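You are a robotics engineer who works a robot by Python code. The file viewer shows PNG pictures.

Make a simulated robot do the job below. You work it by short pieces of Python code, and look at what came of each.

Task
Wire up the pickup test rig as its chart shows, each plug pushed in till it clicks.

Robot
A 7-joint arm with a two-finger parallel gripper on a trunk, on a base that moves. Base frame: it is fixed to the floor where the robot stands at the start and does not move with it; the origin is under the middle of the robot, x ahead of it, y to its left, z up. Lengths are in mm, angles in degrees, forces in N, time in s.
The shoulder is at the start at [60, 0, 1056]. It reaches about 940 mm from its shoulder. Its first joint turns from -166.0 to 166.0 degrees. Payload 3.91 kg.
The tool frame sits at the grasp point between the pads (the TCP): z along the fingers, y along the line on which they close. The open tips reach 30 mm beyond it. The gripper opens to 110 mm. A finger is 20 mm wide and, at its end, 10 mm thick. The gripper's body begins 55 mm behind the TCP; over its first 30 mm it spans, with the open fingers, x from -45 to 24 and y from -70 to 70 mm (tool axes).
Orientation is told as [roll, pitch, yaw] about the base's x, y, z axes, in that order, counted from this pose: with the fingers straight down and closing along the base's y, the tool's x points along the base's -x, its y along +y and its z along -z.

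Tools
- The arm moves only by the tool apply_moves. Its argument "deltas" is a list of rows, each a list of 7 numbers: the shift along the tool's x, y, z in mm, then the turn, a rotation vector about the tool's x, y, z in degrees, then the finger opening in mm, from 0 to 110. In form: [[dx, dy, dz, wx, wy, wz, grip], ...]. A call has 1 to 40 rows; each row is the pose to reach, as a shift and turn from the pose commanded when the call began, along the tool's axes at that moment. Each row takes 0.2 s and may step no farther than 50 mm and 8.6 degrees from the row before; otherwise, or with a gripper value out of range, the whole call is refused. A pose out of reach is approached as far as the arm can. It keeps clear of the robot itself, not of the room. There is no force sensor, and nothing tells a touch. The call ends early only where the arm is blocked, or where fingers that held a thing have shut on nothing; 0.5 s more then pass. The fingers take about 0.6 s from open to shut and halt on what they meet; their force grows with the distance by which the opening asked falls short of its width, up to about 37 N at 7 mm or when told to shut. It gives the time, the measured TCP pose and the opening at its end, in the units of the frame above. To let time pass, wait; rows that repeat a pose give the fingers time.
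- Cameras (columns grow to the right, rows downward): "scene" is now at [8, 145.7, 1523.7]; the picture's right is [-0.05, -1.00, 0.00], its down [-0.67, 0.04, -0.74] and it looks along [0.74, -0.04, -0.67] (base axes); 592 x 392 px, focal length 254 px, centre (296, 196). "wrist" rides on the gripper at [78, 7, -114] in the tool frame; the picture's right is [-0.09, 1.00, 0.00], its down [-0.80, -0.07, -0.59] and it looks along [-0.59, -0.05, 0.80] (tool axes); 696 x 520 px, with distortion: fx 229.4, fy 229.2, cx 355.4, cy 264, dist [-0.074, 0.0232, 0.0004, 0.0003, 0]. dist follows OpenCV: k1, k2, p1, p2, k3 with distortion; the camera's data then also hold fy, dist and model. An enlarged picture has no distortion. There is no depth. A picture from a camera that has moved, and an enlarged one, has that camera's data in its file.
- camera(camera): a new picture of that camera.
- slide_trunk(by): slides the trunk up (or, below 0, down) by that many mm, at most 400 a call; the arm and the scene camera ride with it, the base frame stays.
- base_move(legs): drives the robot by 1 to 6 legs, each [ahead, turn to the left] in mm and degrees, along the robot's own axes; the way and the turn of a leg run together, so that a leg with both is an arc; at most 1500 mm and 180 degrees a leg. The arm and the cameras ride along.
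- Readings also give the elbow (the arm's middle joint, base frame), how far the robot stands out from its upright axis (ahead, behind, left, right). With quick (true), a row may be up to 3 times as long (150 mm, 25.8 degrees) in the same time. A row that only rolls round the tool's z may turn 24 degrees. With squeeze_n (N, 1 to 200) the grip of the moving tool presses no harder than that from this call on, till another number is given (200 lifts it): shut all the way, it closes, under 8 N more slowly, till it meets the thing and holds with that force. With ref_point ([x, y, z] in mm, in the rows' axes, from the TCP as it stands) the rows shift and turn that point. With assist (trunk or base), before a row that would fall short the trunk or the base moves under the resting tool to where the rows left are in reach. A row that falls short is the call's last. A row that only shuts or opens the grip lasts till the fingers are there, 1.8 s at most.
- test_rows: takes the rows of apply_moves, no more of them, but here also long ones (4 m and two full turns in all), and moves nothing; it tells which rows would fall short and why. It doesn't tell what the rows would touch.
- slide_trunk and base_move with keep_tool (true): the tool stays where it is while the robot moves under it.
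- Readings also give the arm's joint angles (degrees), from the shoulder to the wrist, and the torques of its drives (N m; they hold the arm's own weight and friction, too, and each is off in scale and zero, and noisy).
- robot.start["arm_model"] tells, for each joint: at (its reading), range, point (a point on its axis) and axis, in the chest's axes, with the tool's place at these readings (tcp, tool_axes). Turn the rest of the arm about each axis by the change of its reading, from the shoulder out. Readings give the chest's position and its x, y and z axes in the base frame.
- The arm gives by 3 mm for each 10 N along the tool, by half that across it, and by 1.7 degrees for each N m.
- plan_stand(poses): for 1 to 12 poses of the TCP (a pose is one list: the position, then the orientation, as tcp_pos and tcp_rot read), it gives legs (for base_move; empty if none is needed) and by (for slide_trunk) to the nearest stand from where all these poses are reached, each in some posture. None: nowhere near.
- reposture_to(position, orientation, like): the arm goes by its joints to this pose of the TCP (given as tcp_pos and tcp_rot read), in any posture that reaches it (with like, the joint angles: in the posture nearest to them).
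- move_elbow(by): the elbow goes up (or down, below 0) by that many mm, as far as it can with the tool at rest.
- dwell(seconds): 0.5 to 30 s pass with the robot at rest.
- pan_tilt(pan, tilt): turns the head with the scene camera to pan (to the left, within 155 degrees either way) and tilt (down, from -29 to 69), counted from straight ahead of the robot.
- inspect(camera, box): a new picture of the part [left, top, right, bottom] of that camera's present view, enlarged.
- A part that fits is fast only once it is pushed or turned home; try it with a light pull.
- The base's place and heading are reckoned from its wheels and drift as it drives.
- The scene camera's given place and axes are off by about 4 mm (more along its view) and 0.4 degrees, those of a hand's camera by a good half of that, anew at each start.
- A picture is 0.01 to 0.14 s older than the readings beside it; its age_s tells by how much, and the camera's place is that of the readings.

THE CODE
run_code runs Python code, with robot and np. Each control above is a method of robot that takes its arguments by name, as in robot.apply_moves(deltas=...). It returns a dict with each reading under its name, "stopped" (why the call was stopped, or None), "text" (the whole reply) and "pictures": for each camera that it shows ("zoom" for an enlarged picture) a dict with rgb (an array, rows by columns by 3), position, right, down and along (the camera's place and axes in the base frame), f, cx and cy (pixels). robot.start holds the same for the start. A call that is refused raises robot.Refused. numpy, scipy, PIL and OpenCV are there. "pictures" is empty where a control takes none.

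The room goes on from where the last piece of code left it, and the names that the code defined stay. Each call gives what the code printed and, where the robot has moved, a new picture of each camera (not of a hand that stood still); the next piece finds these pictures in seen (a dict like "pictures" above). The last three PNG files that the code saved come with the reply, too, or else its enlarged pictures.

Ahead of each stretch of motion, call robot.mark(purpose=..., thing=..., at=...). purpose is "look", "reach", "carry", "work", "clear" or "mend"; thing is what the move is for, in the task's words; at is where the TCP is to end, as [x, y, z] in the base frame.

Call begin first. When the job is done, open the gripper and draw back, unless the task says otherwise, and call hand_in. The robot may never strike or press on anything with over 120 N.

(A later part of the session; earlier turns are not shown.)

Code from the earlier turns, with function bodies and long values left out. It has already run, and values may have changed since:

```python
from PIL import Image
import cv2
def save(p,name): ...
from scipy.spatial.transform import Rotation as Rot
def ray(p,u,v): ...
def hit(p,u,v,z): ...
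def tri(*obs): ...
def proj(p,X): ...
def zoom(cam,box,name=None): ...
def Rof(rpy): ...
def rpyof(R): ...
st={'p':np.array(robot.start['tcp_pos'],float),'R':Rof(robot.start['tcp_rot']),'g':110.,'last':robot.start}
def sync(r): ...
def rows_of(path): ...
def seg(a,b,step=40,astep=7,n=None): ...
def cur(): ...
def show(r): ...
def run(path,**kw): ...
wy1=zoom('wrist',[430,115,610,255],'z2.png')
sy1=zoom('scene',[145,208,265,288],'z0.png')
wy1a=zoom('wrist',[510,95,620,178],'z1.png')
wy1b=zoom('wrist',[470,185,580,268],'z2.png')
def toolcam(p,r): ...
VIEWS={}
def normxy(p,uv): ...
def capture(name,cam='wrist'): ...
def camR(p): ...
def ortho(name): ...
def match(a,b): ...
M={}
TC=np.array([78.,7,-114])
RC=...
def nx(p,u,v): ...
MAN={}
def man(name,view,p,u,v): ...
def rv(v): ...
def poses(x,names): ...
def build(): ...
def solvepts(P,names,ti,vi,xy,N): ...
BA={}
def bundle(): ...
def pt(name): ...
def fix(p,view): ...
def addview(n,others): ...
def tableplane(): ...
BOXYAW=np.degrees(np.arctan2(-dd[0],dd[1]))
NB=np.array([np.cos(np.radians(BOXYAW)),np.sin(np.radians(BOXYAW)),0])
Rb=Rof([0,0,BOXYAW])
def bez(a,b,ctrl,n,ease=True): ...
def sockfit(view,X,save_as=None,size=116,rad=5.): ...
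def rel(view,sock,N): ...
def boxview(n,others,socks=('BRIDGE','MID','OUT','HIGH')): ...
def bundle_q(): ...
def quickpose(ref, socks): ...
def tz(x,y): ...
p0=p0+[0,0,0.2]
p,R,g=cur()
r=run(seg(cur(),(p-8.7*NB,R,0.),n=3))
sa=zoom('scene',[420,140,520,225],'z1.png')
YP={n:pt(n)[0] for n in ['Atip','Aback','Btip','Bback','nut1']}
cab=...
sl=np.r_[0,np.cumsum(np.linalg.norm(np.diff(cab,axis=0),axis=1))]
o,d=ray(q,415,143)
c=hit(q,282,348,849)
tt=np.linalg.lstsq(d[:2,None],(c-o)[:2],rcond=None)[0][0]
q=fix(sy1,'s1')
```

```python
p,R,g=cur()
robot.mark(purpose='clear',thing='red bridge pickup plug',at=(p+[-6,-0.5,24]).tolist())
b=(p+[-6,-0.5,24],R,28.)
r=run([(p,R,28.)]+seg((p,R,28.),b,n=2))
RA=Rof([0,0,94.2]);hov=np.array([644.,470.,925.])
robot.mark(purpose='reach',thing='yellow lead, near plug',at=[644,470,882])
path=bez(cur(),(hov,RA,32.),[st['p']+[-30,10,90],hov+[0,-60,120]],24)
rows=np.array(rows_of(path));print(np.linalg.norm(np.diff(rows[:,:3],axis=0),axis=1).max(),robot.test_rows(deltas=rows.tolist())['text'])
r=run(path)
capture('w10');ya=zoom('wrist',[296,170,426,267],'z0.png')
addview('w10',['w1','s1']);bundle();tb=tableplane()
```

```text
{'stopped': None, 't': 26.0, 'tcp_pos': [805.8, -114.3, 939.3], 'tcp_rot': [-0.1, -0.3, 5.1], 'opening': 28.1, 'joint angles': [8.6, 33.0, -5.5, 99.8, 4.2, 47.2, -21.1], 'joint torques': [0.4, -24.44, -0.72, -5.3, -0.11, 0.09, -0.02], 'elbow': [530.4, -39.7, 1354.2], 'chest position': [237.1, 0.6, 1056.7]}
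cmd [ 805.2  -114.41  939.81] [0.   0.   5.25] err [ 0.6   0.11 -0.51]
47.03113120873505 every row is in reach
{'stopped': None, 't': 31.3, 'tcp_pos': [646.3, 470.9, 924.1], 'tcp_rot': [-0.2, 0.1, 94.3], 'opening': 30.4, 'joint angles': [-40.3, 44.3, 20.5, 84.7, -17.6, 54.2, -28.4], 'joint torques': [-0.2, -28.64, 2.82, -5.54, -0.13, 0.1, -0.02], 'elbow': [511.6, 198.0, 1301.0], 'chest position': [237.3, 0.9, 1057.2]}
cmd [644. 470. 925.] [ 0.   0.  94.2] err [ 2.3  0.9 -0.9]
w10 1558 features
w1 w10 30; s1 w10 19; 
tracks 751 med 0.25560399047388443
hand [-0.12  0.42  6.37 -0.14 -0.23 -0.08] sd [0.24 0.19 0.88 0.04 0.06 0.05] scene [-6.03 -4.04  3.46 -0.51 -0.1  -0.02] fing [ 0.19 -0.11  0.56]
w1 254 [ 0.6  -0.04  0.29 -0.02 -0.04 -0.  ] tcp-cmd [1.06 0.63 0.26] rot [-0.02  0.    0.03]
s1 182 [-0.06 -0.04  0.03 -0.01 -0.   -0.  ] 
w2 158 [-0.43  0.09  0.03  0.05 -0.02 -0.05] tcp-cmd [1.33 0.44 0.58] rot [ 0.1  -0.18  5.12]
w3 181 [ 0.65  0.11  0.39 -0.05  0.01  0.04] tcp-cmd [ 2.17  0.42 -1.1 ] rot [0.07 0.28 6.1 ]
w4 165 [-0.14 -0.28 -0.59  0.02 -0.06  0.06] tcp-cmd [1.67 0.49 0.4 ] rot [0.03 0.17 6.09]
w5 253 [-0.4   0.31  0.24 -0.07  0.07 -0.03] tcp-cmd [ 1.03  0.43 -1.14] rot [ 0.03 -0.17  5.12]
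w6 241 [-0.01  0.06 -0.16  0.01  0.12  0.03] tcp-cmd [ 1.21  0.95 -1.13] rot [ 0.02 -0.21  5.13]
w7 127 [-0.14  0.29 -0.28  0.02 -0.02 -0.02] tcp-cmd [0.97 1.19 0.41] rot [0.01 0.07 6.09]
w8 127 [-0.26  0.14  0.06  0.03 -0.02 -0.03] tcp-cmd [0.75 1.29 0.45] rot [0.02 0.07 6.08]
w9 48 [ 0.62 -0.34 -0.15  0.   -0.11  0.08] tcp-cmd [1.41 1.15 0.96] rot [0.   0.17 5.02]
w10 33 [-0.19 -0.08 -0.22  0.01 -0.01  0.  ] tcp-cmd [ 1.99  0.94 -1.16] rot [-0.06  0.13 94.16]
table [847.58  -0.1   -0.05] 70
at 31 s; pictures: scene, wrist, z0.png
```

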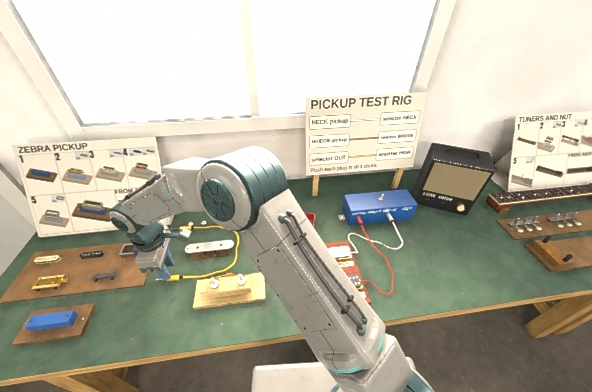

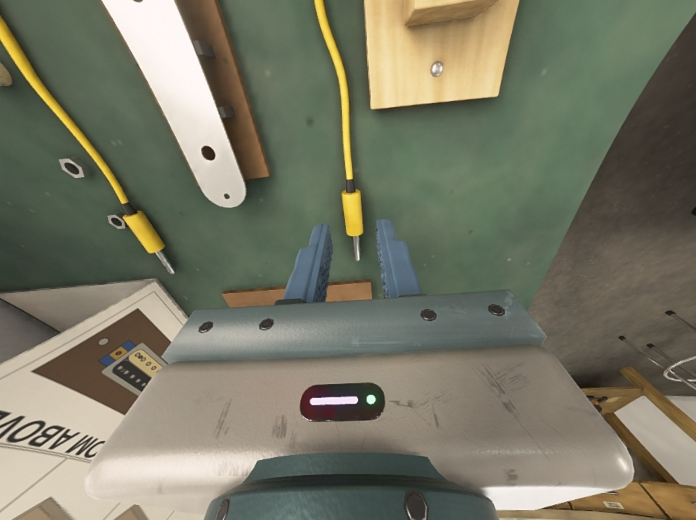

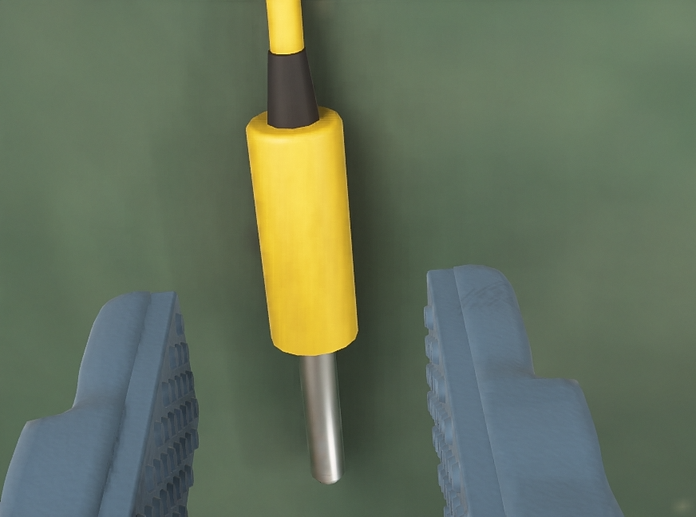

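```python
capture('s2','scene');addview('s2',['s1','w1','w10']);bundle_q();tb=tableplane()
samp=zoom('scene',[405,140,505,220],'z1.png');sbx=zoom('scene',[335,185,435,252],'z2.png')
q=fix(ya,'w10');za=tz(645,480)+7
P_={n:hit(q,u,v,za) for n,(u,v) in dict(tip=(328.5,478),f1=(272,340),f2=(358,334),b1=(246,130),b2=(343,122),back=(286,50)).items()}
print(P_)
fA=(P_['f1']+P_['f2'])/2;bA=(P_['b1']+P_['b2'])/2;print(fA,bA,np.degrees(np.arctan2(*(P_['tip']-P_['back'])[1::-1])),np.linalg.norm(P_['f1']-P_['f2']))
yb=zoom('wrist',[50,145,230,285],'z0.png')
```

```text
s2 8132 features
s1 s2 542; w1 s2 98; w10 s2 21; 
table [845.99  -0.06  -0.03] 93
{'tip': array([643.36, 519.75, 852.86]), 'f1': array([652.62, 491.23, 852.86]), 'f2': array([638.22, 490.3 , 852.86]), 'b1': array([655.25, 455.55, 852.86]), 'b2': array([640.72, 454.54, 852.86]), 'back': array([648.93, 443.97, 852.86])}
[645.42 490.76 852.86] [647.99 455.05 852.86] 94.20367105585764 14.42743687371827
at 31 s; pictures: z1.png, z2.png, z0.png
```

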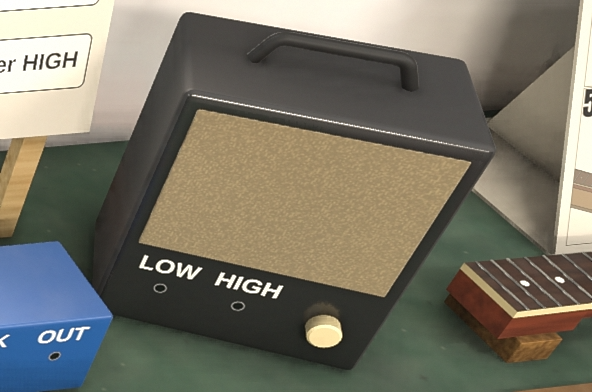

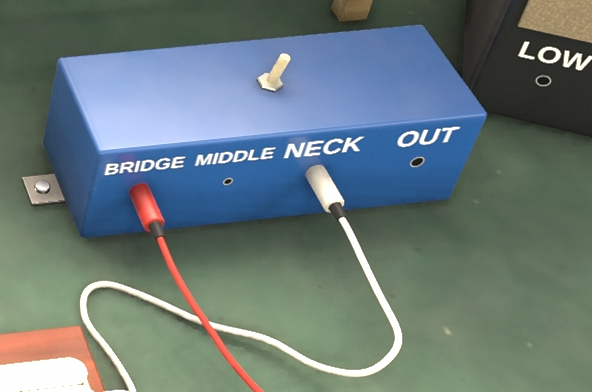

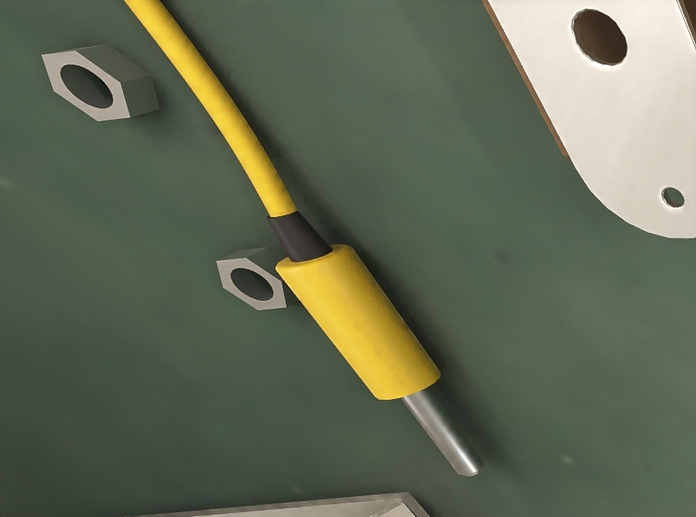

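```python
def solvepts(P,names,ti,vi,xy,N):
    C=np.array([P[n][0] for n in names])[vi];Rm=np.array([P[n][1] for n in names])[vi]
    h=np.c_[xy,np.ones(len(xy))];h/=np.linalg.norm(h,axis=1)[:,None]
    d=np.einsum('nij,nj->ni',Rm,h)
    dz=np.einsum('nj,nj->n',np.array([VIEWS[n]['R0'][2] for n in names])[vi],h)
    dist=np.abs((np.array([VIEWS[n]['c0'][2] for n in names])[vi]-855)/np.minimum(dz,-0.2));w=1/np.hypot(0.12,dist*0.0005)
    Mx=np.eye(3)-d[:,:,None]*d[:,None,:]
    A=np.zeros((N,3,3));b=np.zeros((N,3))
    np.add.at(A,ti,Mx*(w*w)[:,None,None]);np.add.at(b,ti,np.einsum('nij,nj->ni',Mx,C)*(w*w)[:,None])
    X=np.linalg.solve(A,b[...,None])[...,0]
    e=X[ti]-C; res=np.einsum('nij,nj->ni',Mx,e)*(w*dist/np.linalg.norm(e,axis=1))[:,None]
    return X,res
_build=build
def build():
    out=[]
    for t in _build():
        C=np.array([VIEWS[n]['c0'] for n in t])
        if np.ptp(C,axis=0).max()>40: out.append(t)
    return out
for a,b in [('w1','w4'),('w1','w6'),('w3','w6'),('w1','w8'),('w2','w8'),('w2','s2')]: M[a,b]=match(a,b)
man('OUT','s2',sbx,417,161.5);man('MID','s2',sbx,227.5,181.5);man('LOW','s2',samp,160,288);man('HIGH','s2',samp,237.5,306)
bundle();tb=tableplane()
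for n in MAN: print(n,*pt(n))
q=fix(ya,'w10');za=tz(645,480)+7
P_={n:hit(q,u,v,za) for n,(u,v) in dict(tip=(328.5,478),f1=(272,340),f2=(358,334),b1=(246,130),b2=(343,122),back=(286,50)).items()}
fA=(P_['f1']+P_['f2'])/2;bA=(P_['b1']+P_['b2'])/2;print(fA,bA,P_['tip'],np.linalg.norm(P_['f1']-P_['f2']))
q=fix(samp,'s2');a,b=hit(q,197,110,1040),hit(q,471,163,1040);print(a,b,np.degrees(np.arctan2(-(a-b)[0],(a-b)[1])))
a,b=hit(q,138,242,925),hit(q,385,296,925);print(a,b,np.degrees(np.arctan2(-(a-b)[0],(a-b)[1])))
```

```text
tracks 373 med 0.3251276064172357
hand [ 0.33  0.48  4.5  -0.15 -0.26 -0.06] sd [0.5  0.22 1.15 0.04 0.07 0.06] scene [-6.71 -4.05  4.72 -0.51 -0.14 -0.04] fing [ 0.43 -0.07 -0.55]
w1 280 [ 0.55 -0.    0.12 -0.03 -0.06 -0.02] tcp-cmd [1.02 0.67 0.09] rot [-0.04 -0.01  0.02]
s1 190 [ 0.02  0.16  0.03 -0.01 -0.   -0.01] 
w2 161 [-0.46  0.13  0.09  0.03 -0.02 -0.07] tcp-cmd [1.3  0.48 0.64] rot [ 0.09 -0.18  5.1 ]
w3 87 [ 0.64  0.11  0.42 -0.03 -0.02  0.03] tcp-cmd [ 2.16  0.42 -1.07] rot [0.08 0.25 6.09]
w4 74 [-0.14 -0.31 -0.55  0.02 -0.03  0.05] tcp-cmd [1.67 0.47 0.45] rot [0.03 0.21 6.08]
w5 37 [-0.44  0.2   0.32 -0.05  0.06 -0.02] tcp-cmd [ 0.99  0.32 -1.06] rot [ 0.05 -0.18  5.12]
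w6 31 [ 0.02 -0.01 -0.09  0.01  0.16  0.03] tcp-cmd [ 1.24  0.88 -1.06] rot [ 0.02 -0.17  5.14]
w7 30 [-0.16  0.23 -0.02  0.05  0.   -0.04] tcp-cmd [0.95 1.14 0.67] rot [0.04 0.09 6.07]
w8 30 [-0.27  0.11 -0.08  0.04 -0.01 -0.02] tcp-cmd [0.74 1.26 0.31] rot [0.03 0.08 6.09]
w9 48 [ 0.63 -0.39 -0.09 -0.   -0.1   0.07] tcp-cmd [1.43 1.1  1.03] rot [0.   0.18 5.02]
w10 40 [-0.3  -0.02 -0.18  0.01 -0.02  0.  ] tcp-cmd [ 1.88  1.   -1.12] rot [-0.07  0.13 94.16]
s2 104 [-0.08 -0.2   0.01  0.   -0.    0.01] 
table [849.5   -0.03  -0.04] 90
wtip [ 749.64 -180.93  855.9 ] [1.76 0.55 0.18 0.44]
rtip [ 728.84 -255.55  855.75] [1.74 0.53 0.6  0.16]
NECK [ 840.76 -220.42  890.04] [0.35 0.22 0.13]
MID [ 836.02 -165.74  889.62] [0.61 0.58 0.11 0.26 0.25 0.55]
OUT [ 847.18 -285.21  889.6 ] [0.94 0.95 0.23 0.13 0.13 0.24]
LOW [ 916.76 -395.52  887.95] [0.33 0.37 0.15]
HIGH [ 893.19 -444.44  889.48] [0.41 0.26 0.17 0.23 0.21 0.58]
BRIDGE [ 831.05 -111.02  889.52] [0.19 0.29 0.17 0.24]
pl1 [739.42 449.08 871.49] [0.52 0.38]
pl2 [751.05 317.24 871.97] [0.04 0.03]
[645.25 490.09 856.24] [647.78 454.41 856.24] [643.22 519.05 856.24] 14.411901387639233
[ 935.29 -375.11 1040.  ] [ 867.35 -529.49 1040.  ] -23.754203596190262
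[ 928.7  -370.35  925.  ] [ 862.06 -523.82  925.  ] -23.471676292623215
at 31 s; pictures: none, as the robot has not moved
```

```python
gA=np.array([645.1,469.6,882.0])
robot.mark(purpose='reach',thing='yellow lead, near plug',at=gA.tolist())
r=run(bez(cur(),(gA,RA,26.),[],4)+[(gA,RA,0.)])
capture('w11');ya2=zoom('wrist',[286,195,426,300],'z0.png')
addview('w11',['w1','s1','w10']);bundle_q();tb=tableplane();print(BA['P']['w11'][2],rpyof(BA['P']['w11'][3]))
```

```text
{'stopped': None, 't': 33.0, 'tcp_pos': [647.7, 471.1, 881.3], 'tcp_rot': [0.0, 0.0, 94.1], 'opening': 12.7, 'joint angles': [-41.0, 48.0, 19.3, 85.4, -18.9, 49.9, -27.5], 'joint torques': [0.76, -29.36, 3.16, -5.39, -0.16, 0.11, -0.03], 'elbow': [519.4, 208.1, 1285.2], 'chest position': [237.3, 0.8, 1057.2]}
cmd [645.1 469.6 882. ] [ 0.   0.  94.2] err [ 2.6  1.5 -0.7]
w11 1496 features
w1 w11 20; s1 w11 14; w10 w11 54; 
table [849.46  -0.01  -0.01] 92
[646.82 471.72 881.33] [-0.07  0.07 94.14]
at 33 s; pictures: scene, wrist, z0.png
```

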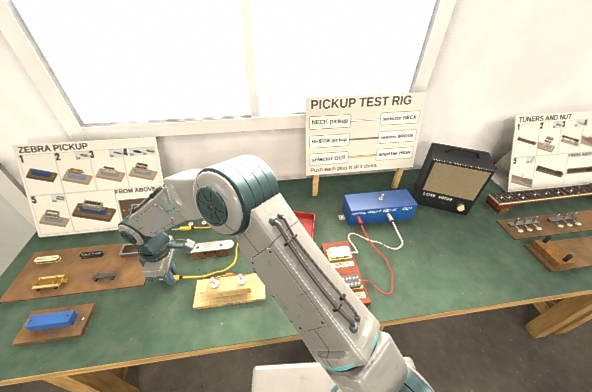

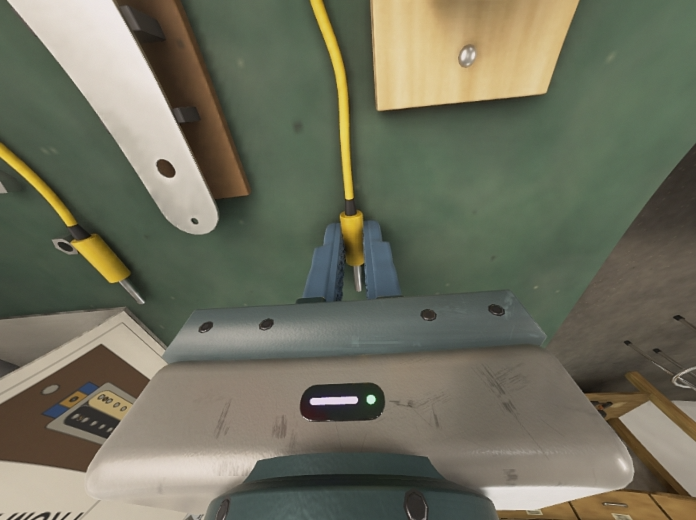

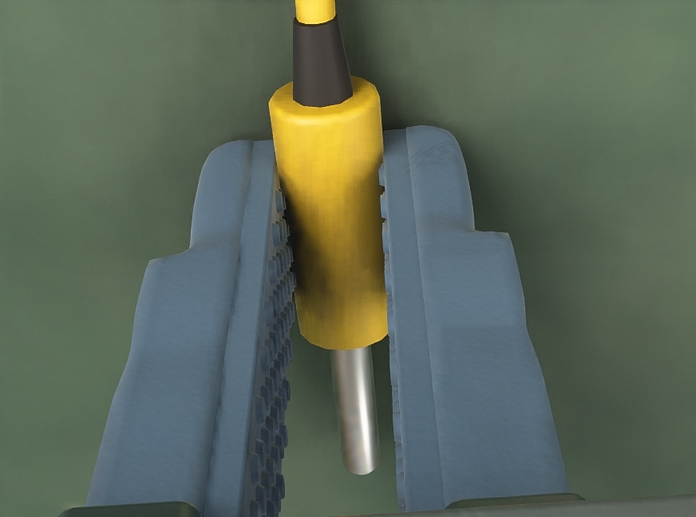

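```python
from scipy.interpolate import PchipInterpolator,CubicSpline
_,_,t,Rt=BA['P']['w11'];q=fix(ya2,'w11');za=tz(645,480)+7.05
tipA=Rt.T@(hit(q,361.5,464.5,za)-t);tailT=Rt.T@(hit(q,315,14,za)-t);print(tipA,tailT,Rt.T@(hit(q,352,348,za)-t))
tailT=np.array([28.5,0,24.8])
t0_=st['p']+st['R']@tailT
WP=np.array([[t0_[0],t0_[1],t0_[2]-849.5,0,94.2],[648,432,60,0,94],[650,390,120,0,94],[675,335,185,5,90],[730,310,250,20,80],[800,325,315,35,68],[838,385,380,50,58],[842,450,445,62,52],[838,492,487,70,48],[834,522,520,74,46],[826,520,595,78,45]])
sp=np.r_[0,np.cumsum(np.linalg.norm(np.diff(WP[:,:3],axis=0),axis=1))];F=CubicSpline(sp,WP,bc_type='natural');print(sp)
def tailpose(w):
    R=Rof([0,-max(w[3],0),w[4]]);return (np.array([w[0],w[1],w[2]+849.5])-R@tailT,R,0.)
def ease(n): s=np.arange(1,n+1)/n;return 0.35*s+0.65*(3*s*s-2*s**3)
def check(path):
    rows=np.array(rows_of(path));P=[cur()]+path
    print('n',len(path),'max step',max(np.linalg.norm(a[0]-b[0]) for a,b in zip(P,P[1:])),max(np.degrees(Rot.from_matrix(a[1].T@b[1]).magnitude()) for a,b in zip(P,P[1:])),robot.test_rows(deltas=rows.tolist())['text'])
allp=[tailpose(F(s)) for s in np.linspace(0,sp[-1],21)[1:]]
carry=[tailpose(w) for w in [[810,400,595,72,38],[790,250,595,62,26],[770,100,595,55,12],[755,-50,595,52,-5],[750,-200,595,54,-20],[755,-350,595,60,-33],[765,-500,595,68,-42],[765,-500,515,62,-40],[720,-450,440,45,-35],[660,-390,330,25,-25],[640,-330,220,8,-10],[690,-300,110,0,2],[760,-292,42,0,5]]]
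check(allp+carry)
```

```text
[-47.19  -0.11  24.85] [28.7   0.03 24.94] [-23.2    0.31  24.87]
[  0.    53.11 126.37 215.11 303.85 400.55 496.83 588.84 648.37 693.14
 768.6 ]
n 33 max step 149.5764960677485 22.63504024122537 every row is in reach
at 33 s; pictures: scene, wrist
```

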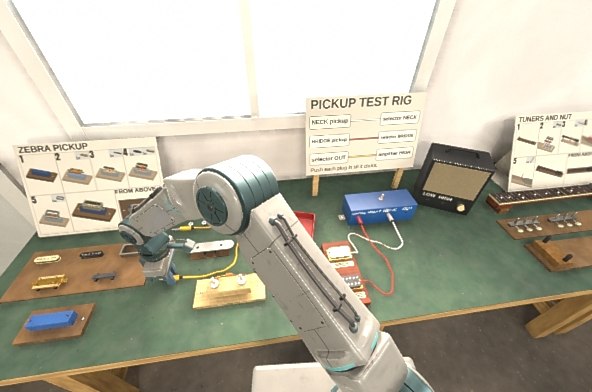

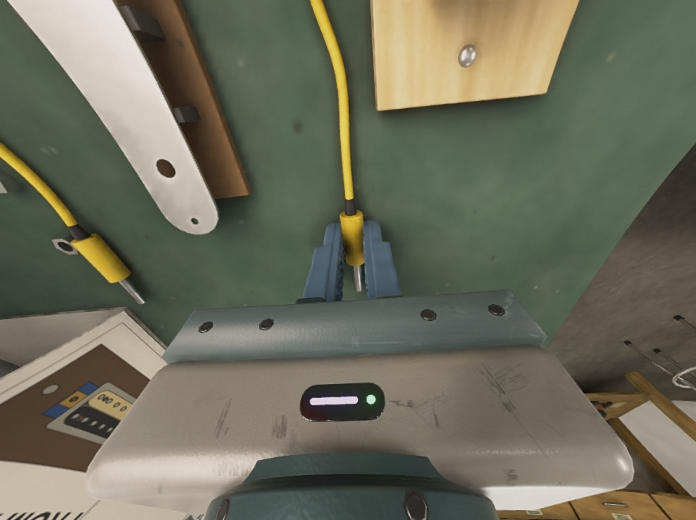

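```python
s1_=290
path=[tailpose(F(s)) for s in ease(12)*s1_];check(path)
robot.mark(purpose='carry',thing='yellow lead to selector OUT',at=tailpose(WP[-1])[0].tolist())
r=run(path)
sy=zoom('scene',[130,150,310,300],'z0.png');ya3=zoom('wrist',[286,195,426,300],'z1.png')
```

```text
n 12 max step 33.06958672555817 4.8163105103486075 every row is in reach
{'stopped': None, 't': 35.9, 'tcp_pos': [723.9, 332.3, 1121.1], 'tcp_rot': [0.0, -17.4, 81.8], 'opening': 12.7, 'joint angles': [-13.1, 20.4, 25.7, 91.7, 4.4, 57.6, -47.4], 'joint torques': [-0.26, -20.71, 2.1, -6.28, 0.11, -0.33, 0.04], 'elbow': [454.8, 51.2, 1398.6], 'chest position': [237.2, 0.8, 1057.2]}
cmd [ 722.79  331.11 1121.85] [  0.   -17.52  81.75] err [ 1.11  1.19 -0.75]
at 36 s; pictures: scene, wrist, z0.png, z1.png
```

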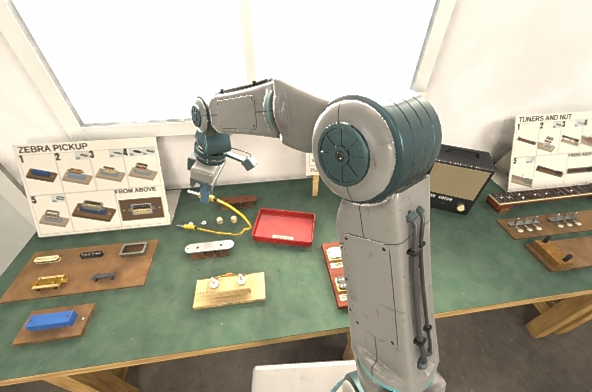

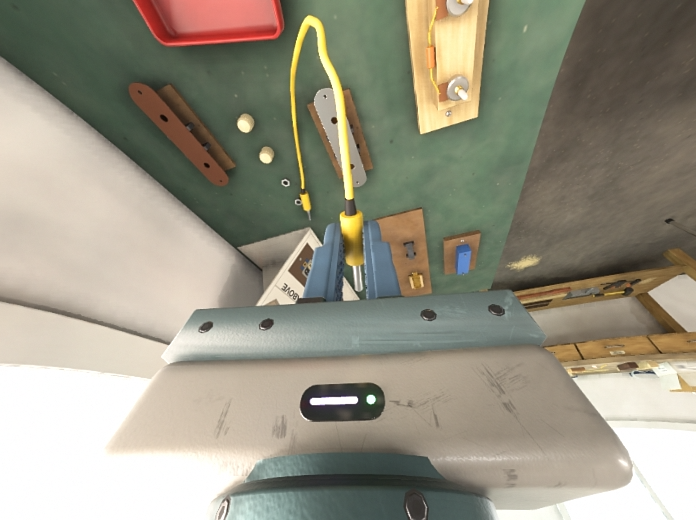

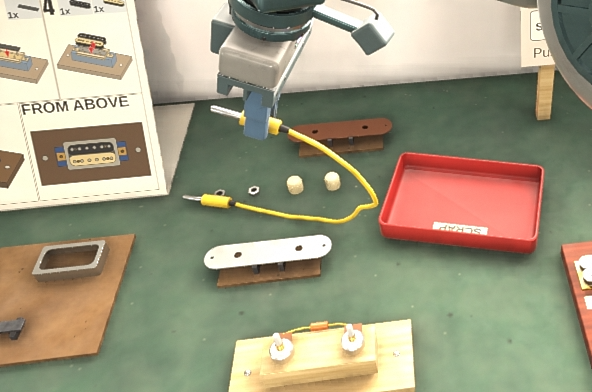

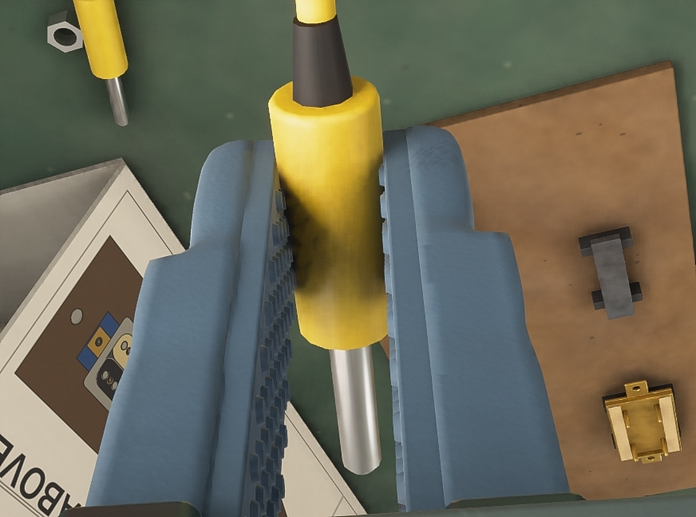

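```python
def nowcam(p):
    x=BA['x']
    if np.linalg.norm(p['position']-np.array(st['last']['tcp_pos']))<160:
        Rt=camR(p)@RC.T;t=(p['position']-Rt@TC+np.array(st['last']['tcp_pos']))/2
        BA['P']['now']=(t+Rt@(TC+x[:3]),Rt@rv(x[3:6])@RC,t,Rt)
    else: BA['P']['now']=(p['position']+x[6:9],rv(x[9:12])@camR(p),None,None)
    return fix(p,'now')
def yellow(p):
    a=p['rgb'].astype(int);h=cv2.cvtColor(p['rgb'],cv2.COLOR_RGB2HSV)
    return (h[...,0]>=22)&(h[...,0]<=31)&(h[...,1]>140)&(h[...,2]>120)
qb=nowcam(zoom('wrist',[245,140,361,227],'z0.png'));qs=nowcam(zoom('scene',[165,200,264,266],'z1.png'))
qw=nowcam(robot.camera(camera='wrist')['pictures']['wrist']);qsy=nowcam(sy)
m=yellow(qsy);vv,uu=np.nonzero(m);k=(uu>225)&(uu<390)&(vv>120)&(vv<230);uu,vv=uu[k],vv[k]
for u,v in [(346,170),(342,120),(335,80),(323,55),(320,30),(310,18),(303,30),(297,55),(293,80),(295,120),(300,160),(303,188)]:
    o,d=ray(qw,u,v);ts=np.arange(100,450,1.);Pp=o+ts[:,None]*d;uv=proj(qsy,Pp)
    D=np.hypot(uv[:,:1]-uu,uv[:,1:]-vv).min(1);idx=np.nonzero(D<0.8)[0]
    gs=np.split(idx,np.nonzero(np.diff(idx)>3)[0]+1);print((u,v),[Pp[g].mean(0).round() for g in gs if len(g)])
```

```text
(346, 170) [array([ 720.,  300., 1079.]), array([739., 375., 955.])]
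(342, 120) [array([ 717.,  279., 1063.]), array([729., 321., 950.])]
(335, 80) [array([ 717.,  264., 1044.]), array([727., 288., 945.])]
(323, 55) [array([ 723.,  256., 1022.]), array([731., 266., 955.])]
(320, 30) [array([ 723.,  247., 1002.]), array([726., 250., 969.])]
(310, 18) [array([730., 242., 977.])]
(303, 30) [array([739., 247., 968.])]
(297, 55) [array([744., 256., 990.]), array([756., 264., 934.])]
(293, 80) [array([ 750.,  267., 1002.]), array([778., 290., 888.])]
(295, 120) [array([ 755.,  286., 1021.]), array([800., 338., 865.])]
(300, 160) [array([ 757.,  307., 1040.]), array([821., 399., 854.])]
(303, 188) [array([ 761.,  324., 1050.]), array([834., 446., 861.])]
at 36 s; pictures: z0.png, z1.png
```

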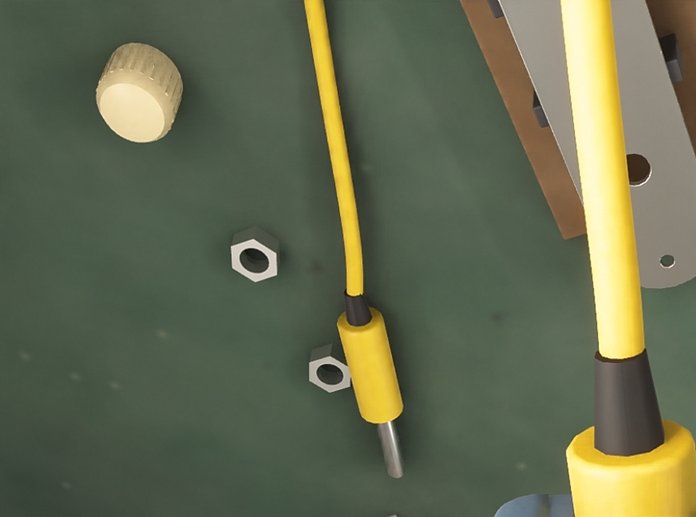

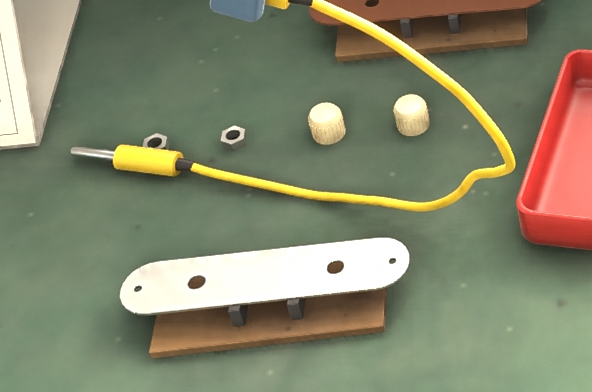

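```python
print('nut now',hit(qb,330,374,856.5),'before',hit(fix(wy1b,'w1'),358,319,856.5),hit(fix(yb,'w10'),252,284,856.5),'nut2',hit(qb,255,260,856.5),hit(fix(wy1b,'w1'),237,336,856.5))
print('B tip',hit(qb,396,474,856.5),'back',hit(qb,355,293,856.5),hit(qs,71,151,856.5),hit(qs,193,166,856.5))
def orthoc(q,cx,cy,z,half=60,res=0.3):
    xs=np.arange(cx+half,cx-half,-res);ys=np.arange(cy+half,cy-half,-res)
    P=np.stack(np.broadcast_arrays(xs[:,None],ys[None,:],np.full((1,1),float(z))),-1)
    uv=proj(q,P.reshape(-1,3)).reshape(len(xs),len(ys),2).astype(np.float32)
    return cv2.remap(q['rgb'],uv[...,0],uv[...,1],cv2.INTER_LINEAR)
Image.fromarray(np.hstack([orthoc(fix(wy1b,'w1'),850,480,856.5),orthoc(qb,850,480,856.5)])).save('z0.png')
```

```text
nut now [856.94 475.03 856.5 ] before [857.61 474.23 856.5 ] [857.08 474.03 856.5 ] nut2 [860.87 430.15 856.5 ] [861.38 428.62 856.5 ]
B tip [852.79 521.61 856.5 ] back [836.57 448.2  856.5 ] [852.59 521.15 856.5 ] [837.59 446.95 856.5 ]
at 36 s; pictures: z0.png
```

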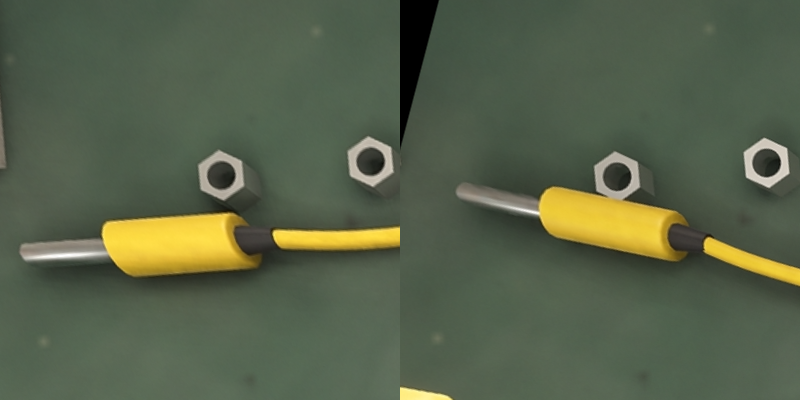

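```python
def tailpath(W,n,prof=None):
    W=np.array(W,float);s=np.r_[0,np.cumsum(np.linalg.norm(np.diff(W[:,:3],axis=0),axis=1))];F_=CubicSpline(s,W,bc_type='natural')
    return [tailpose(F_(a)) for a in (ease(n) if prof is None else prof)*s[-1]]
wcur=F(s1_)
W2=[wcur,[762,315,315,33,83],[790,350,385,48,85],[802,392,450,60,86]]
path=tailpath(W2,11);check(path)
r=run(path);wcur=np.array(W2[-1],float)
qs=nowcam(zoom('scene',[165,200,264,266],'z1.png'));sy=zoom('scene',[110,100,350,260],'z0.png')
```

```text
n 11 max step 28.942245785958747 5.5015126756744195 every row is in reach
{'stopped': None, 't': 38.7, 'tcp_pos': [804.7, 385.6, 1335.9], 'tcp_rot': [-0.3, -59.9, 86.1], 'opening': 12.7, 'joint angles': [-0.3, 27.1, 37.7, 64.2, 35.7, 59.9, -65.4], 'joint torques': [0.65, -23.28, 4.31, -6.57, 1.28, -0.6, -0.04], 'elbow': [494.2, 25.9, 1383.1], 'chest position': [237.5, 0.7, 1057.2]}
cmd [ 801.5   384.79 1336.58] [  0. -60.  86.] err [ 3.2   0.81 -0.68]
at 39 s; pictures: scene, wrist, z1.png, z0.png
```

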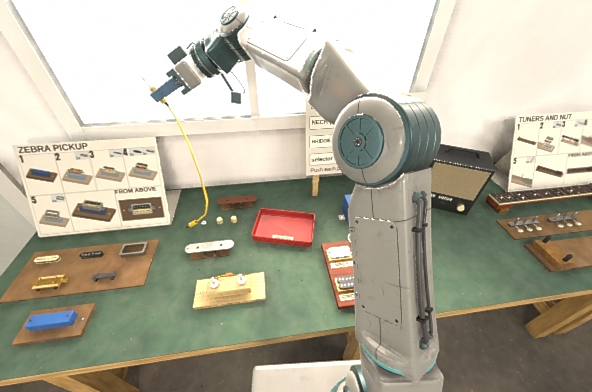

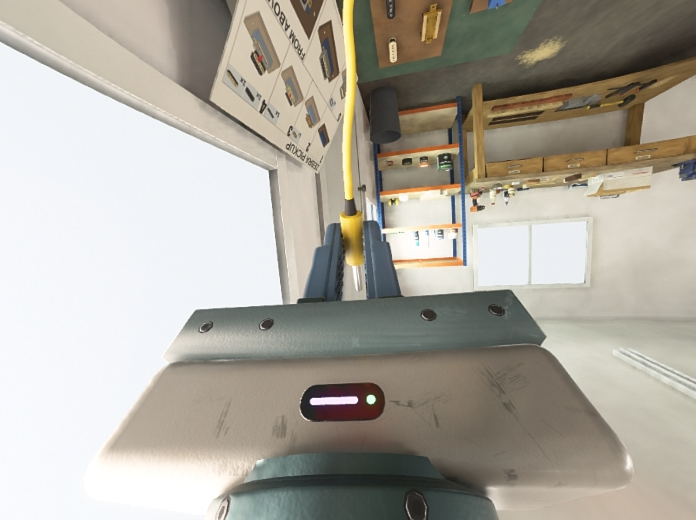

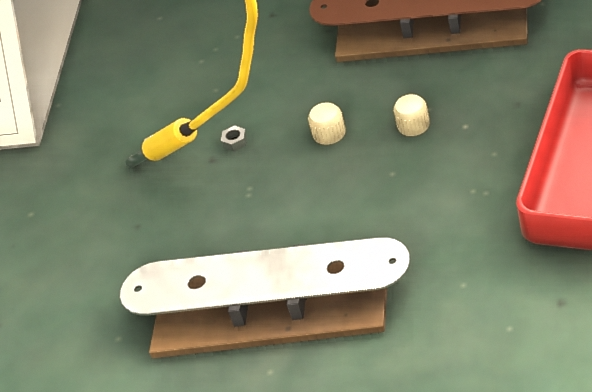

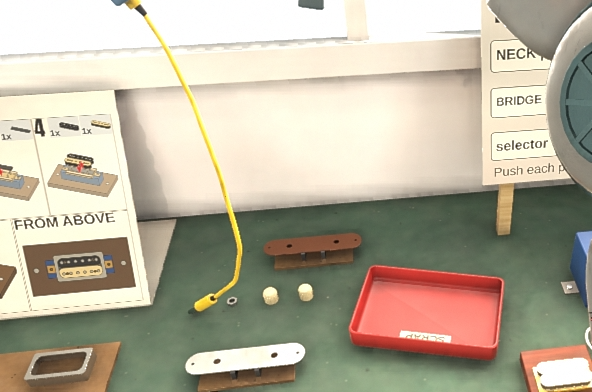

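```python
print(hit(qs,131,163,852))
W3=[wcur,[808,425,505,67,80],[802,425,555,73,70],[790,400,590,75,60]]
path=tailpath(W3,9);check(path)
r=run(path);wcur=np.array(W3[-1],float)
qs=nowcam(zoom('scene',[160,180,270,256],'z1.png'));sy=zoom('scene',[90,0,390,260],'z0.png');ya3=zoom('wrist',[286,195,426,300],'z2.png')
```

```text
[845.6  485.74 852.  ]
n 9 max step 23.32977795921603 5.46102371158907 every row is in reach
{'stopped': None, 't': 41.3, 'tcp_pos': [783.5, 385.0, 1473.7], 'tcp_rot': [-0.1, -75.0, 59.8], 'opening': 12.7, 'joint angles': [-3.2, 11.9, 33.2, 68.8, 37.5, 36.1, -45.1], 'joint torques': [-0.02, -16.88, 2.1, -7.4, 0.83, -0.85, -0.04], 'elbow': [404.6, 27.5, 1423.1], 'chest position': [237.5, 0.7, 1057.2]}
cmd [ 781.71  385.64 1473.45] [ -0. -75.  60.] err [ 1.79 -0.64  0.25]
at 43 s; pictures: scene, wrist, z1.png, z0.png, z2.png
```

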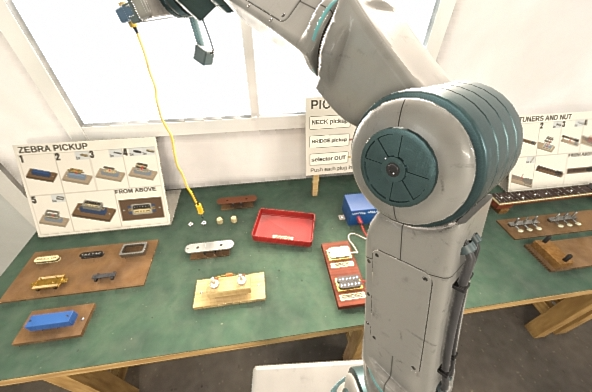

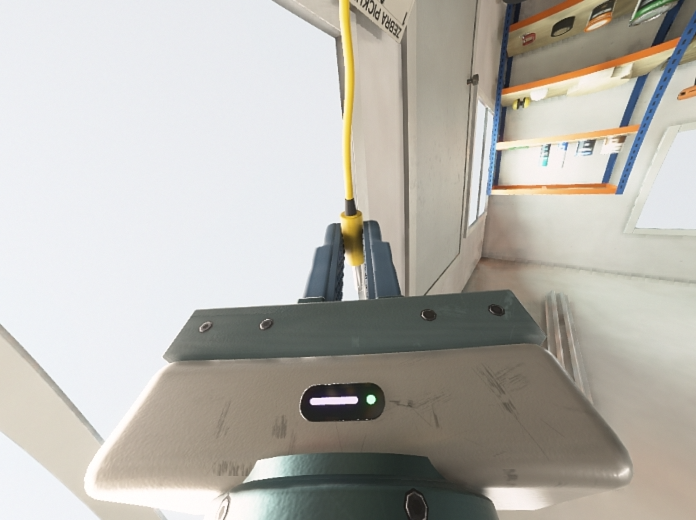

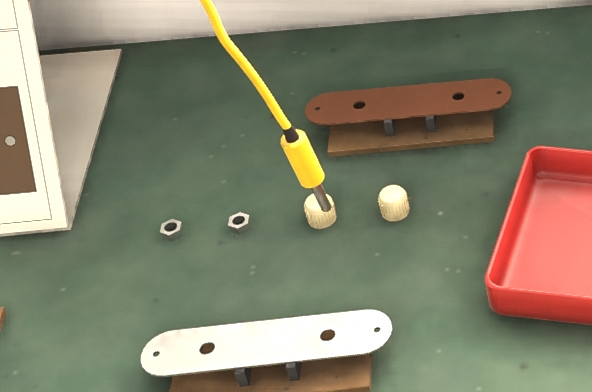

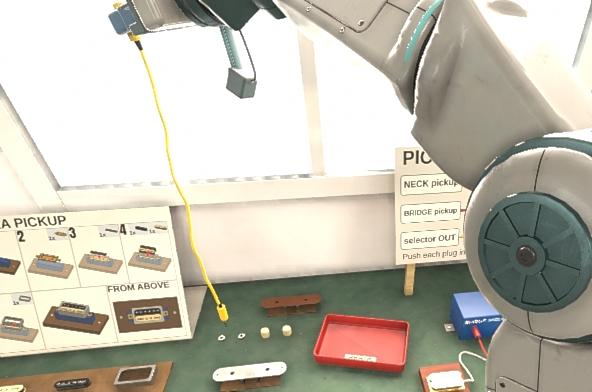

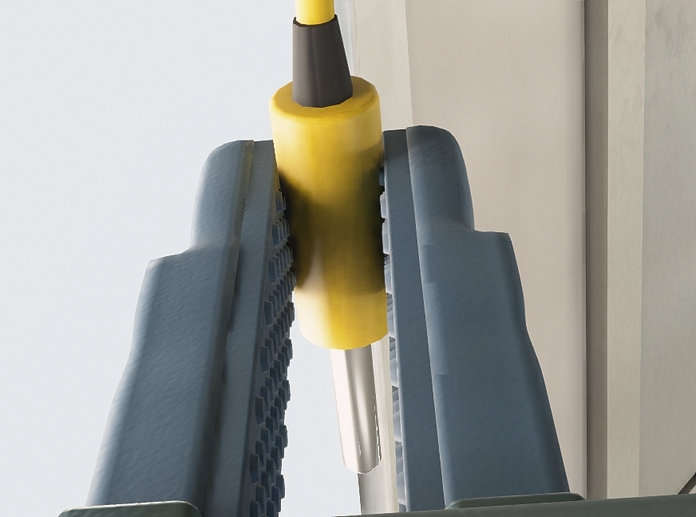

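```python
o,d=ray(qs,326,208);ts=np.arange(600,1000.);Pp=o+ts[:,None]*d;T_=np.array([790,400,1439.5]);print('B tip',Pp[np.argmin(abs(np.linalg.norm(Pp-T_,axis=1)-505))])
def trap(n,k): v=np.minimum(np.minimum(np.arange(n)+.5,n-np.arange(n)-.5)/k,1);return np.cumsum(v)/v.sum()
W4=[wcur,[775,170,592,66,32],[750,-80,592,62,4],[748,-310,580,64,-15],[755,-505,540,70,-25]]
path=tailpath(W4,29,trap(29,7));check(path)
robot.mark(purpose='carry',thing='yellow lead to selector OUT',at=path[-1][0].tolist())
r=run(path);wcur=np.array(W4[-1],float)
sy=zoom('scene',[300,120,540,300],'z0.png')
```

```text
B tip [793.78 343.45 937.64]
n 29 max step 40.95580077238997 5.228382932728867 every row is in reach
{'stopped': None, 't': 54.1, 'tcp_pos': [743.8, -497.0, 1425.1], 'tcp_rot': [-0.1, -70.0, -25.1], 'opening': 12.7, 'joint angles': [46.5, 19.1, -15.5, 62.7, 54.8, 45.0, -53.4], 'joint torques': [-0.15, -22.88, -1.18, -6.84, 0.78, -0.84, 0.03], 'elbow': [398.4, -119.9, 1401.8], 'chest position': [237.3, 0.7, 1057.0]}
cmd [ 742.71 -499.27 1424.76] [ -0. -70. -25.] err [1.09 2.27 0.34]
at 55 s; pictures: scene, wrist, z0.png
```

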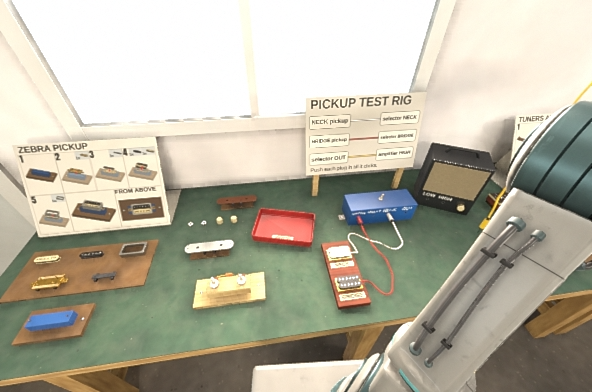

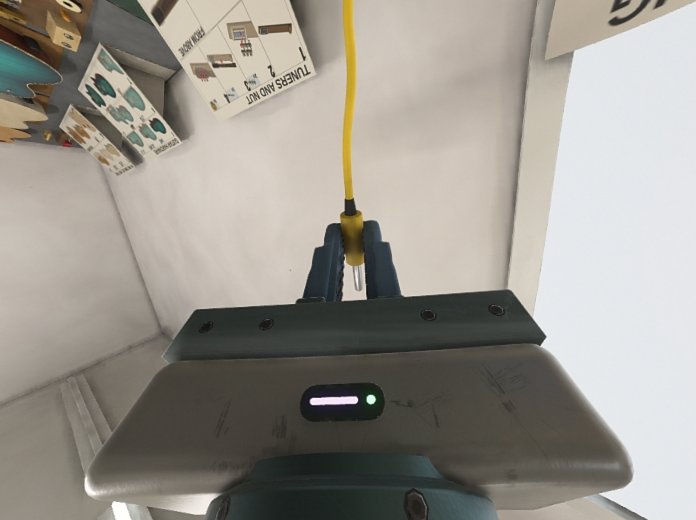

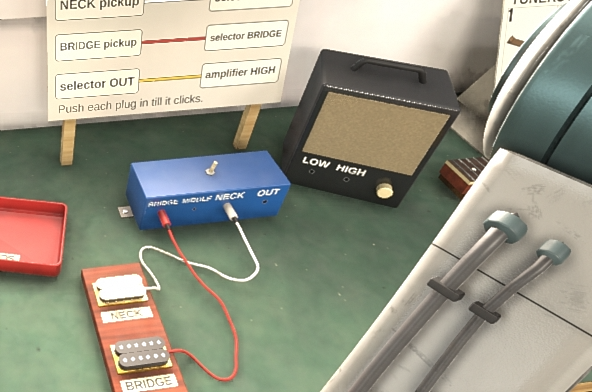

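```python
Wa=[wcur,[785,-512,522,69,-25],[800,-515,499,68,-25]]
Wb=[Wa[-1],[730,-490,481,64,-21],[670,-455,442,56,-17],[622,-402,345,36,-14],[610,-355,240,16,-10]]
path=tailpath(Wa,4)+tailpath(Wb,17);check(path)
robot.mark(purpose='carry',thing='yellow lead to selector OUT',at=path[-1][0].tolist())
r=run(path);wcur=np.array(Wb[-1],float)
wy=nowcam(zoom('wrist',[150,0,550,300],'z0.png'))
```

```text
n 21 max step 29.452078201080578 5.3027485285691816 every row is in reach
{'stopped': None, 't': 61.6, 'tcp_pos': [631.4, -358.0, 1121.2], 'tcp_rot': [-0.1, -15.9, -10.1], 'opening': 12.7, 'joint angles': [39.3, 11.2, -13.9, 102.4, 16.2, 55.9, -50.3], 'joint torques': [0.43, -17.35, -0.75, -6.51, 0.25, -0.19, -0.04], 'elbow': [376.6, -77.5, 1422.1], 'chest position': [237.2, 0.5, 1057.0]}
cmd [ 630.25 -358.57 1121.19] [ -0. -16. -10.] err [1.15 0.57 0.01]
at 62 s; pictures: scene, wrist, z0.png
```

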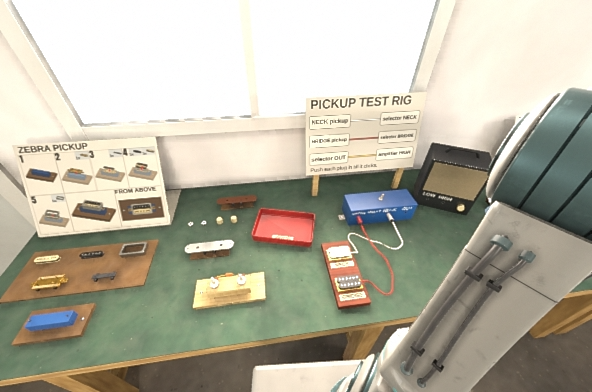

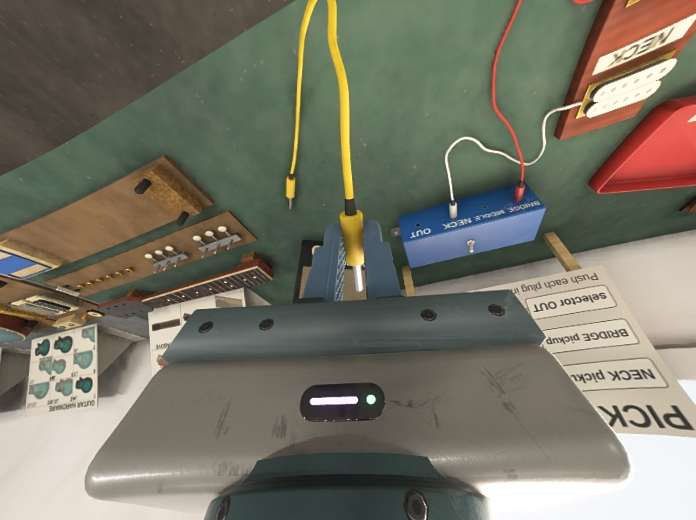

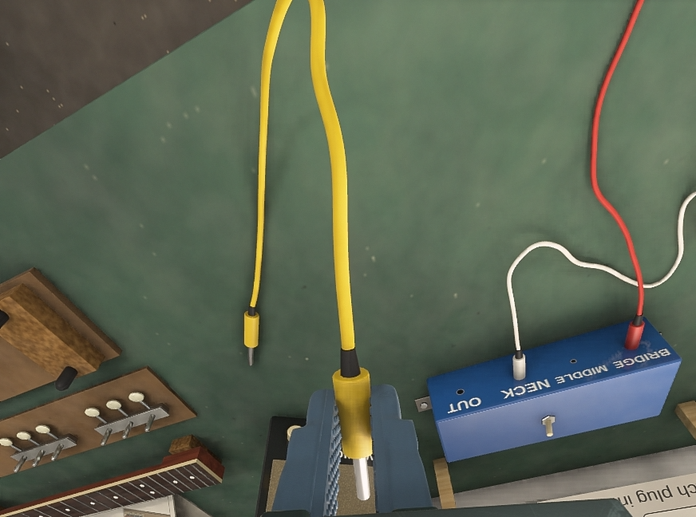

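```python
print('B',hit(wy,251,365,856.5),hit(wy,253,306,856.5))
capture('w12');addview('w12',['w1','w2','w3','s2']);bundle_q()
for s_ in ('OUT','MID'):
    p,uv,im=sockfit('w12',pt(s_)[0])
    if uv is not None and np.linalg.norm(uv-proj(fix(p,'w12'),pt(s_)[0]))<8: man(s_,'w12',p,*uv);print(s_,'ok')
goal=pt('OUT')[0]-5*NB-Rb@tipA-[1.2,0.8,0.3];tl=goal+Rb@tailT
W5=[wcur,[632,-322,150,6,-3],[690,-301,72,1,3],[tl[0],tl[1],tl[2]-849.5,0,BOXYAW]]
path=tailpath(W5,14);check(path);print(goal,path[-1][0],[ (a[0][2]).round(1) for a in path[-5:]])
robot.mark(purpose='carry',thing='yellow lead to selector OUT',at=goal.tolist())
r=run(path)
boxview('w13',['w1','w2','w3','w5','w6','w12'],socks=('MID','HIGH'))
z15=zoom('wrist',[286,205,426,310],'z0.png');ya3=zoom('wrist',[286,195,426,300],'z1.png')
print(proj(fix(z15,'w13'),pt('OUT')[0]))
```

```text
B [ 769.02 -513.83  856.5 ] [ 702.77 -476.95  856.5 ]
w12 4971 features
w1 w12 76; w2 w12 106; w3 w12 65; s2 w12 47; 
OUT ok
MID ok
n 14 max step 28.27586134849367 2.8018696722354264 every row is in reach
[ 794.09 -290.73  914.23] [ 794.09 -290.73  914.23] [np.float64(937.2), np.float64(928.1), np.float64(921.7), np.float64(917.2), np.float64(914.2)]
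{'stopped': None, 't': 64.9, 'tcp_pos': [796.1, -289.8, 912.8], 'tcp_rot': [0.0, -0.3, 5.0], 'opening': 12.7, 'joint angles': [24.7, 42.2, -8.2, 87.8, 7.4, 50.2, -40.5], 'joint torques': [0.55, -27.67, -0.79, -5.24, 0.06, -0.04, -0.05], 'elbow': [551.0, -123.6, 1312.2], 'chest position': [237.2, 0.6, 1057.0]}
cmd [ 794.09 -290.73  914.23] [0.   0.   5.25] err [ 2.01  0.93 -1.43]
w13 1112 features
w1 w13 16; w2 w13 29; w3 w13 9; w5 w13 55; w6 w13 32; w12 w13 15; 
miss HIGH
w13 tcp [ 795.63 -289.19  914.58] -cmd [1.54 1.54 0.35] [-0.01 -0.24  4.94]
[360.49 432.72]
at 65 s; pictures: scene, wrist, z0.png, z1.png
```

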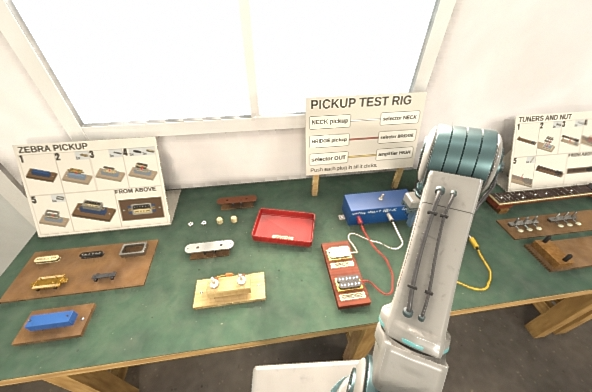

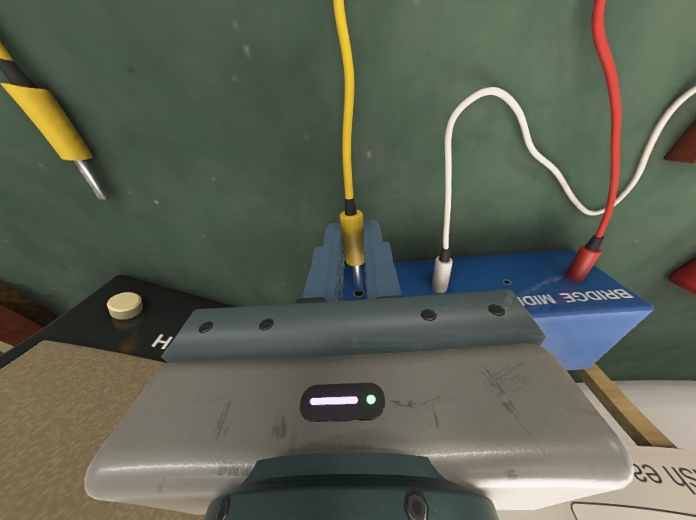

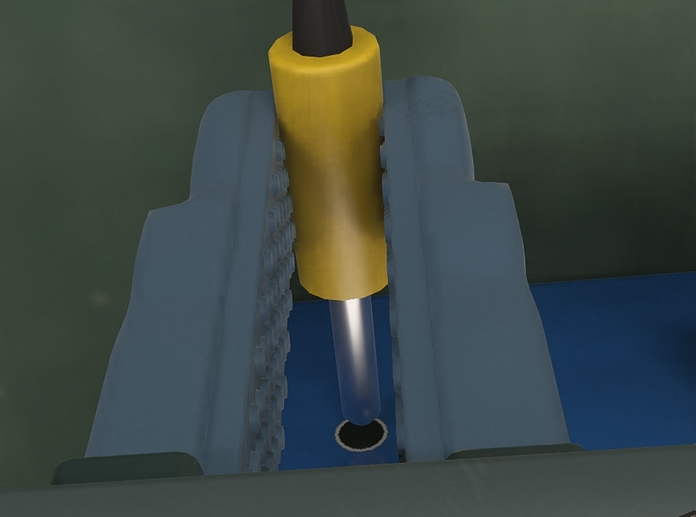

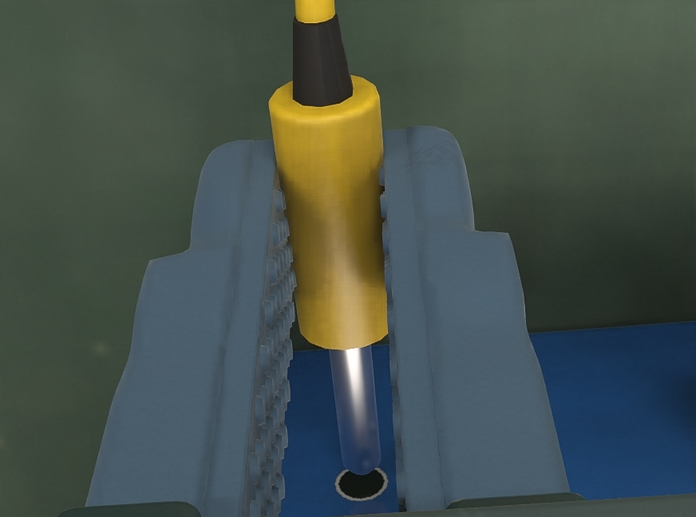

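```python
man('OUT','w13',z15,361,433.7);bundle_q();tb=tableplane()
_,_,t,Rt=BA['P']['w11'];tipT=Rt.T@(hit(fix(ya2,'w11'),361.5,466,tz(645,480)+7.05)-t);print(tipT,pt('OUT'),BA['P']['w13'][2])
e=rel('w13','OUT',NB)
assert np.linalg.norm(e-(e@NB)*NB)<2.5
p,R,g=cur();goal=p+e-0.5*NB
robot.mark(purpose='work',thing='push yellow plug into selector OUT',at=(goal+31*NB).tolist())
r=run(seg(cur(),(goal,R,0.),n=2))
boxview('w14',['w1','w2','w3','w5','w6','w12','w13'],socks=('MID',))
z16=zoom('wrist',[296,225,416,315],'z0.png');e=rel('w14','OUT',NB);print(proj(fix(z16,'w14'),pt('OUT')[0]))
zb=zoom('wrist',[0,40,220,210],'z1.png')
```

```text
table [849.54  -0.03   0.01] 100
[-47.57  -0.13  24.65] (array([ 847.32, -285.26,  889.65]), array([0.98, 0.89, 0.36, 0.14, 0.06, 0.24, 0.57, 0.87])) [ 795.63 -289.2   914.56]
socket - tip: along, left, up 4.156264995986346 -0.4179362375766291 -0.46035505851045855
{'stopped': None, 't': 65.7, 'tcp_pos': [799.1, -290.8, 912.7], 'tcp_rot': [0.0, -0.3, 5.0], 'opening': 12.7, 'joint angles': [24.7, 42.7, -8.2, 86.9, 7.4, 50.6, -40.4], 'joint torques': [0.5, -28.94, -1.01, -5.36, -0.03, -0.07, -0.03], 'elbow': [555.3, -123.0, 1309.6], 'chest position': [237.5, 0.4, 1057.0]}
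cmd [ 797.77 -290.81  913.77] [0.   0.   5.25] err [ 1.33  0.01 -1.07]
w14 1117 features
w1 w14 15; w2 w14 24; w3 w14 8; w5 w14 36; w6 w14 32; w12 w14 15; w13 w14 290; 
w14 tcp [ 798.85 -290.54  913.09] -cmd [ 1.08  0.28 -0.68] [-0.   -0.27  4.91]
socket - tip: along, left, up 0.9077721251760651 1.2198244977537127 0.9688875777821977
[373.11 380.06]
at 66 s; pictures: scene, wrist, z0.png, z1.png
```

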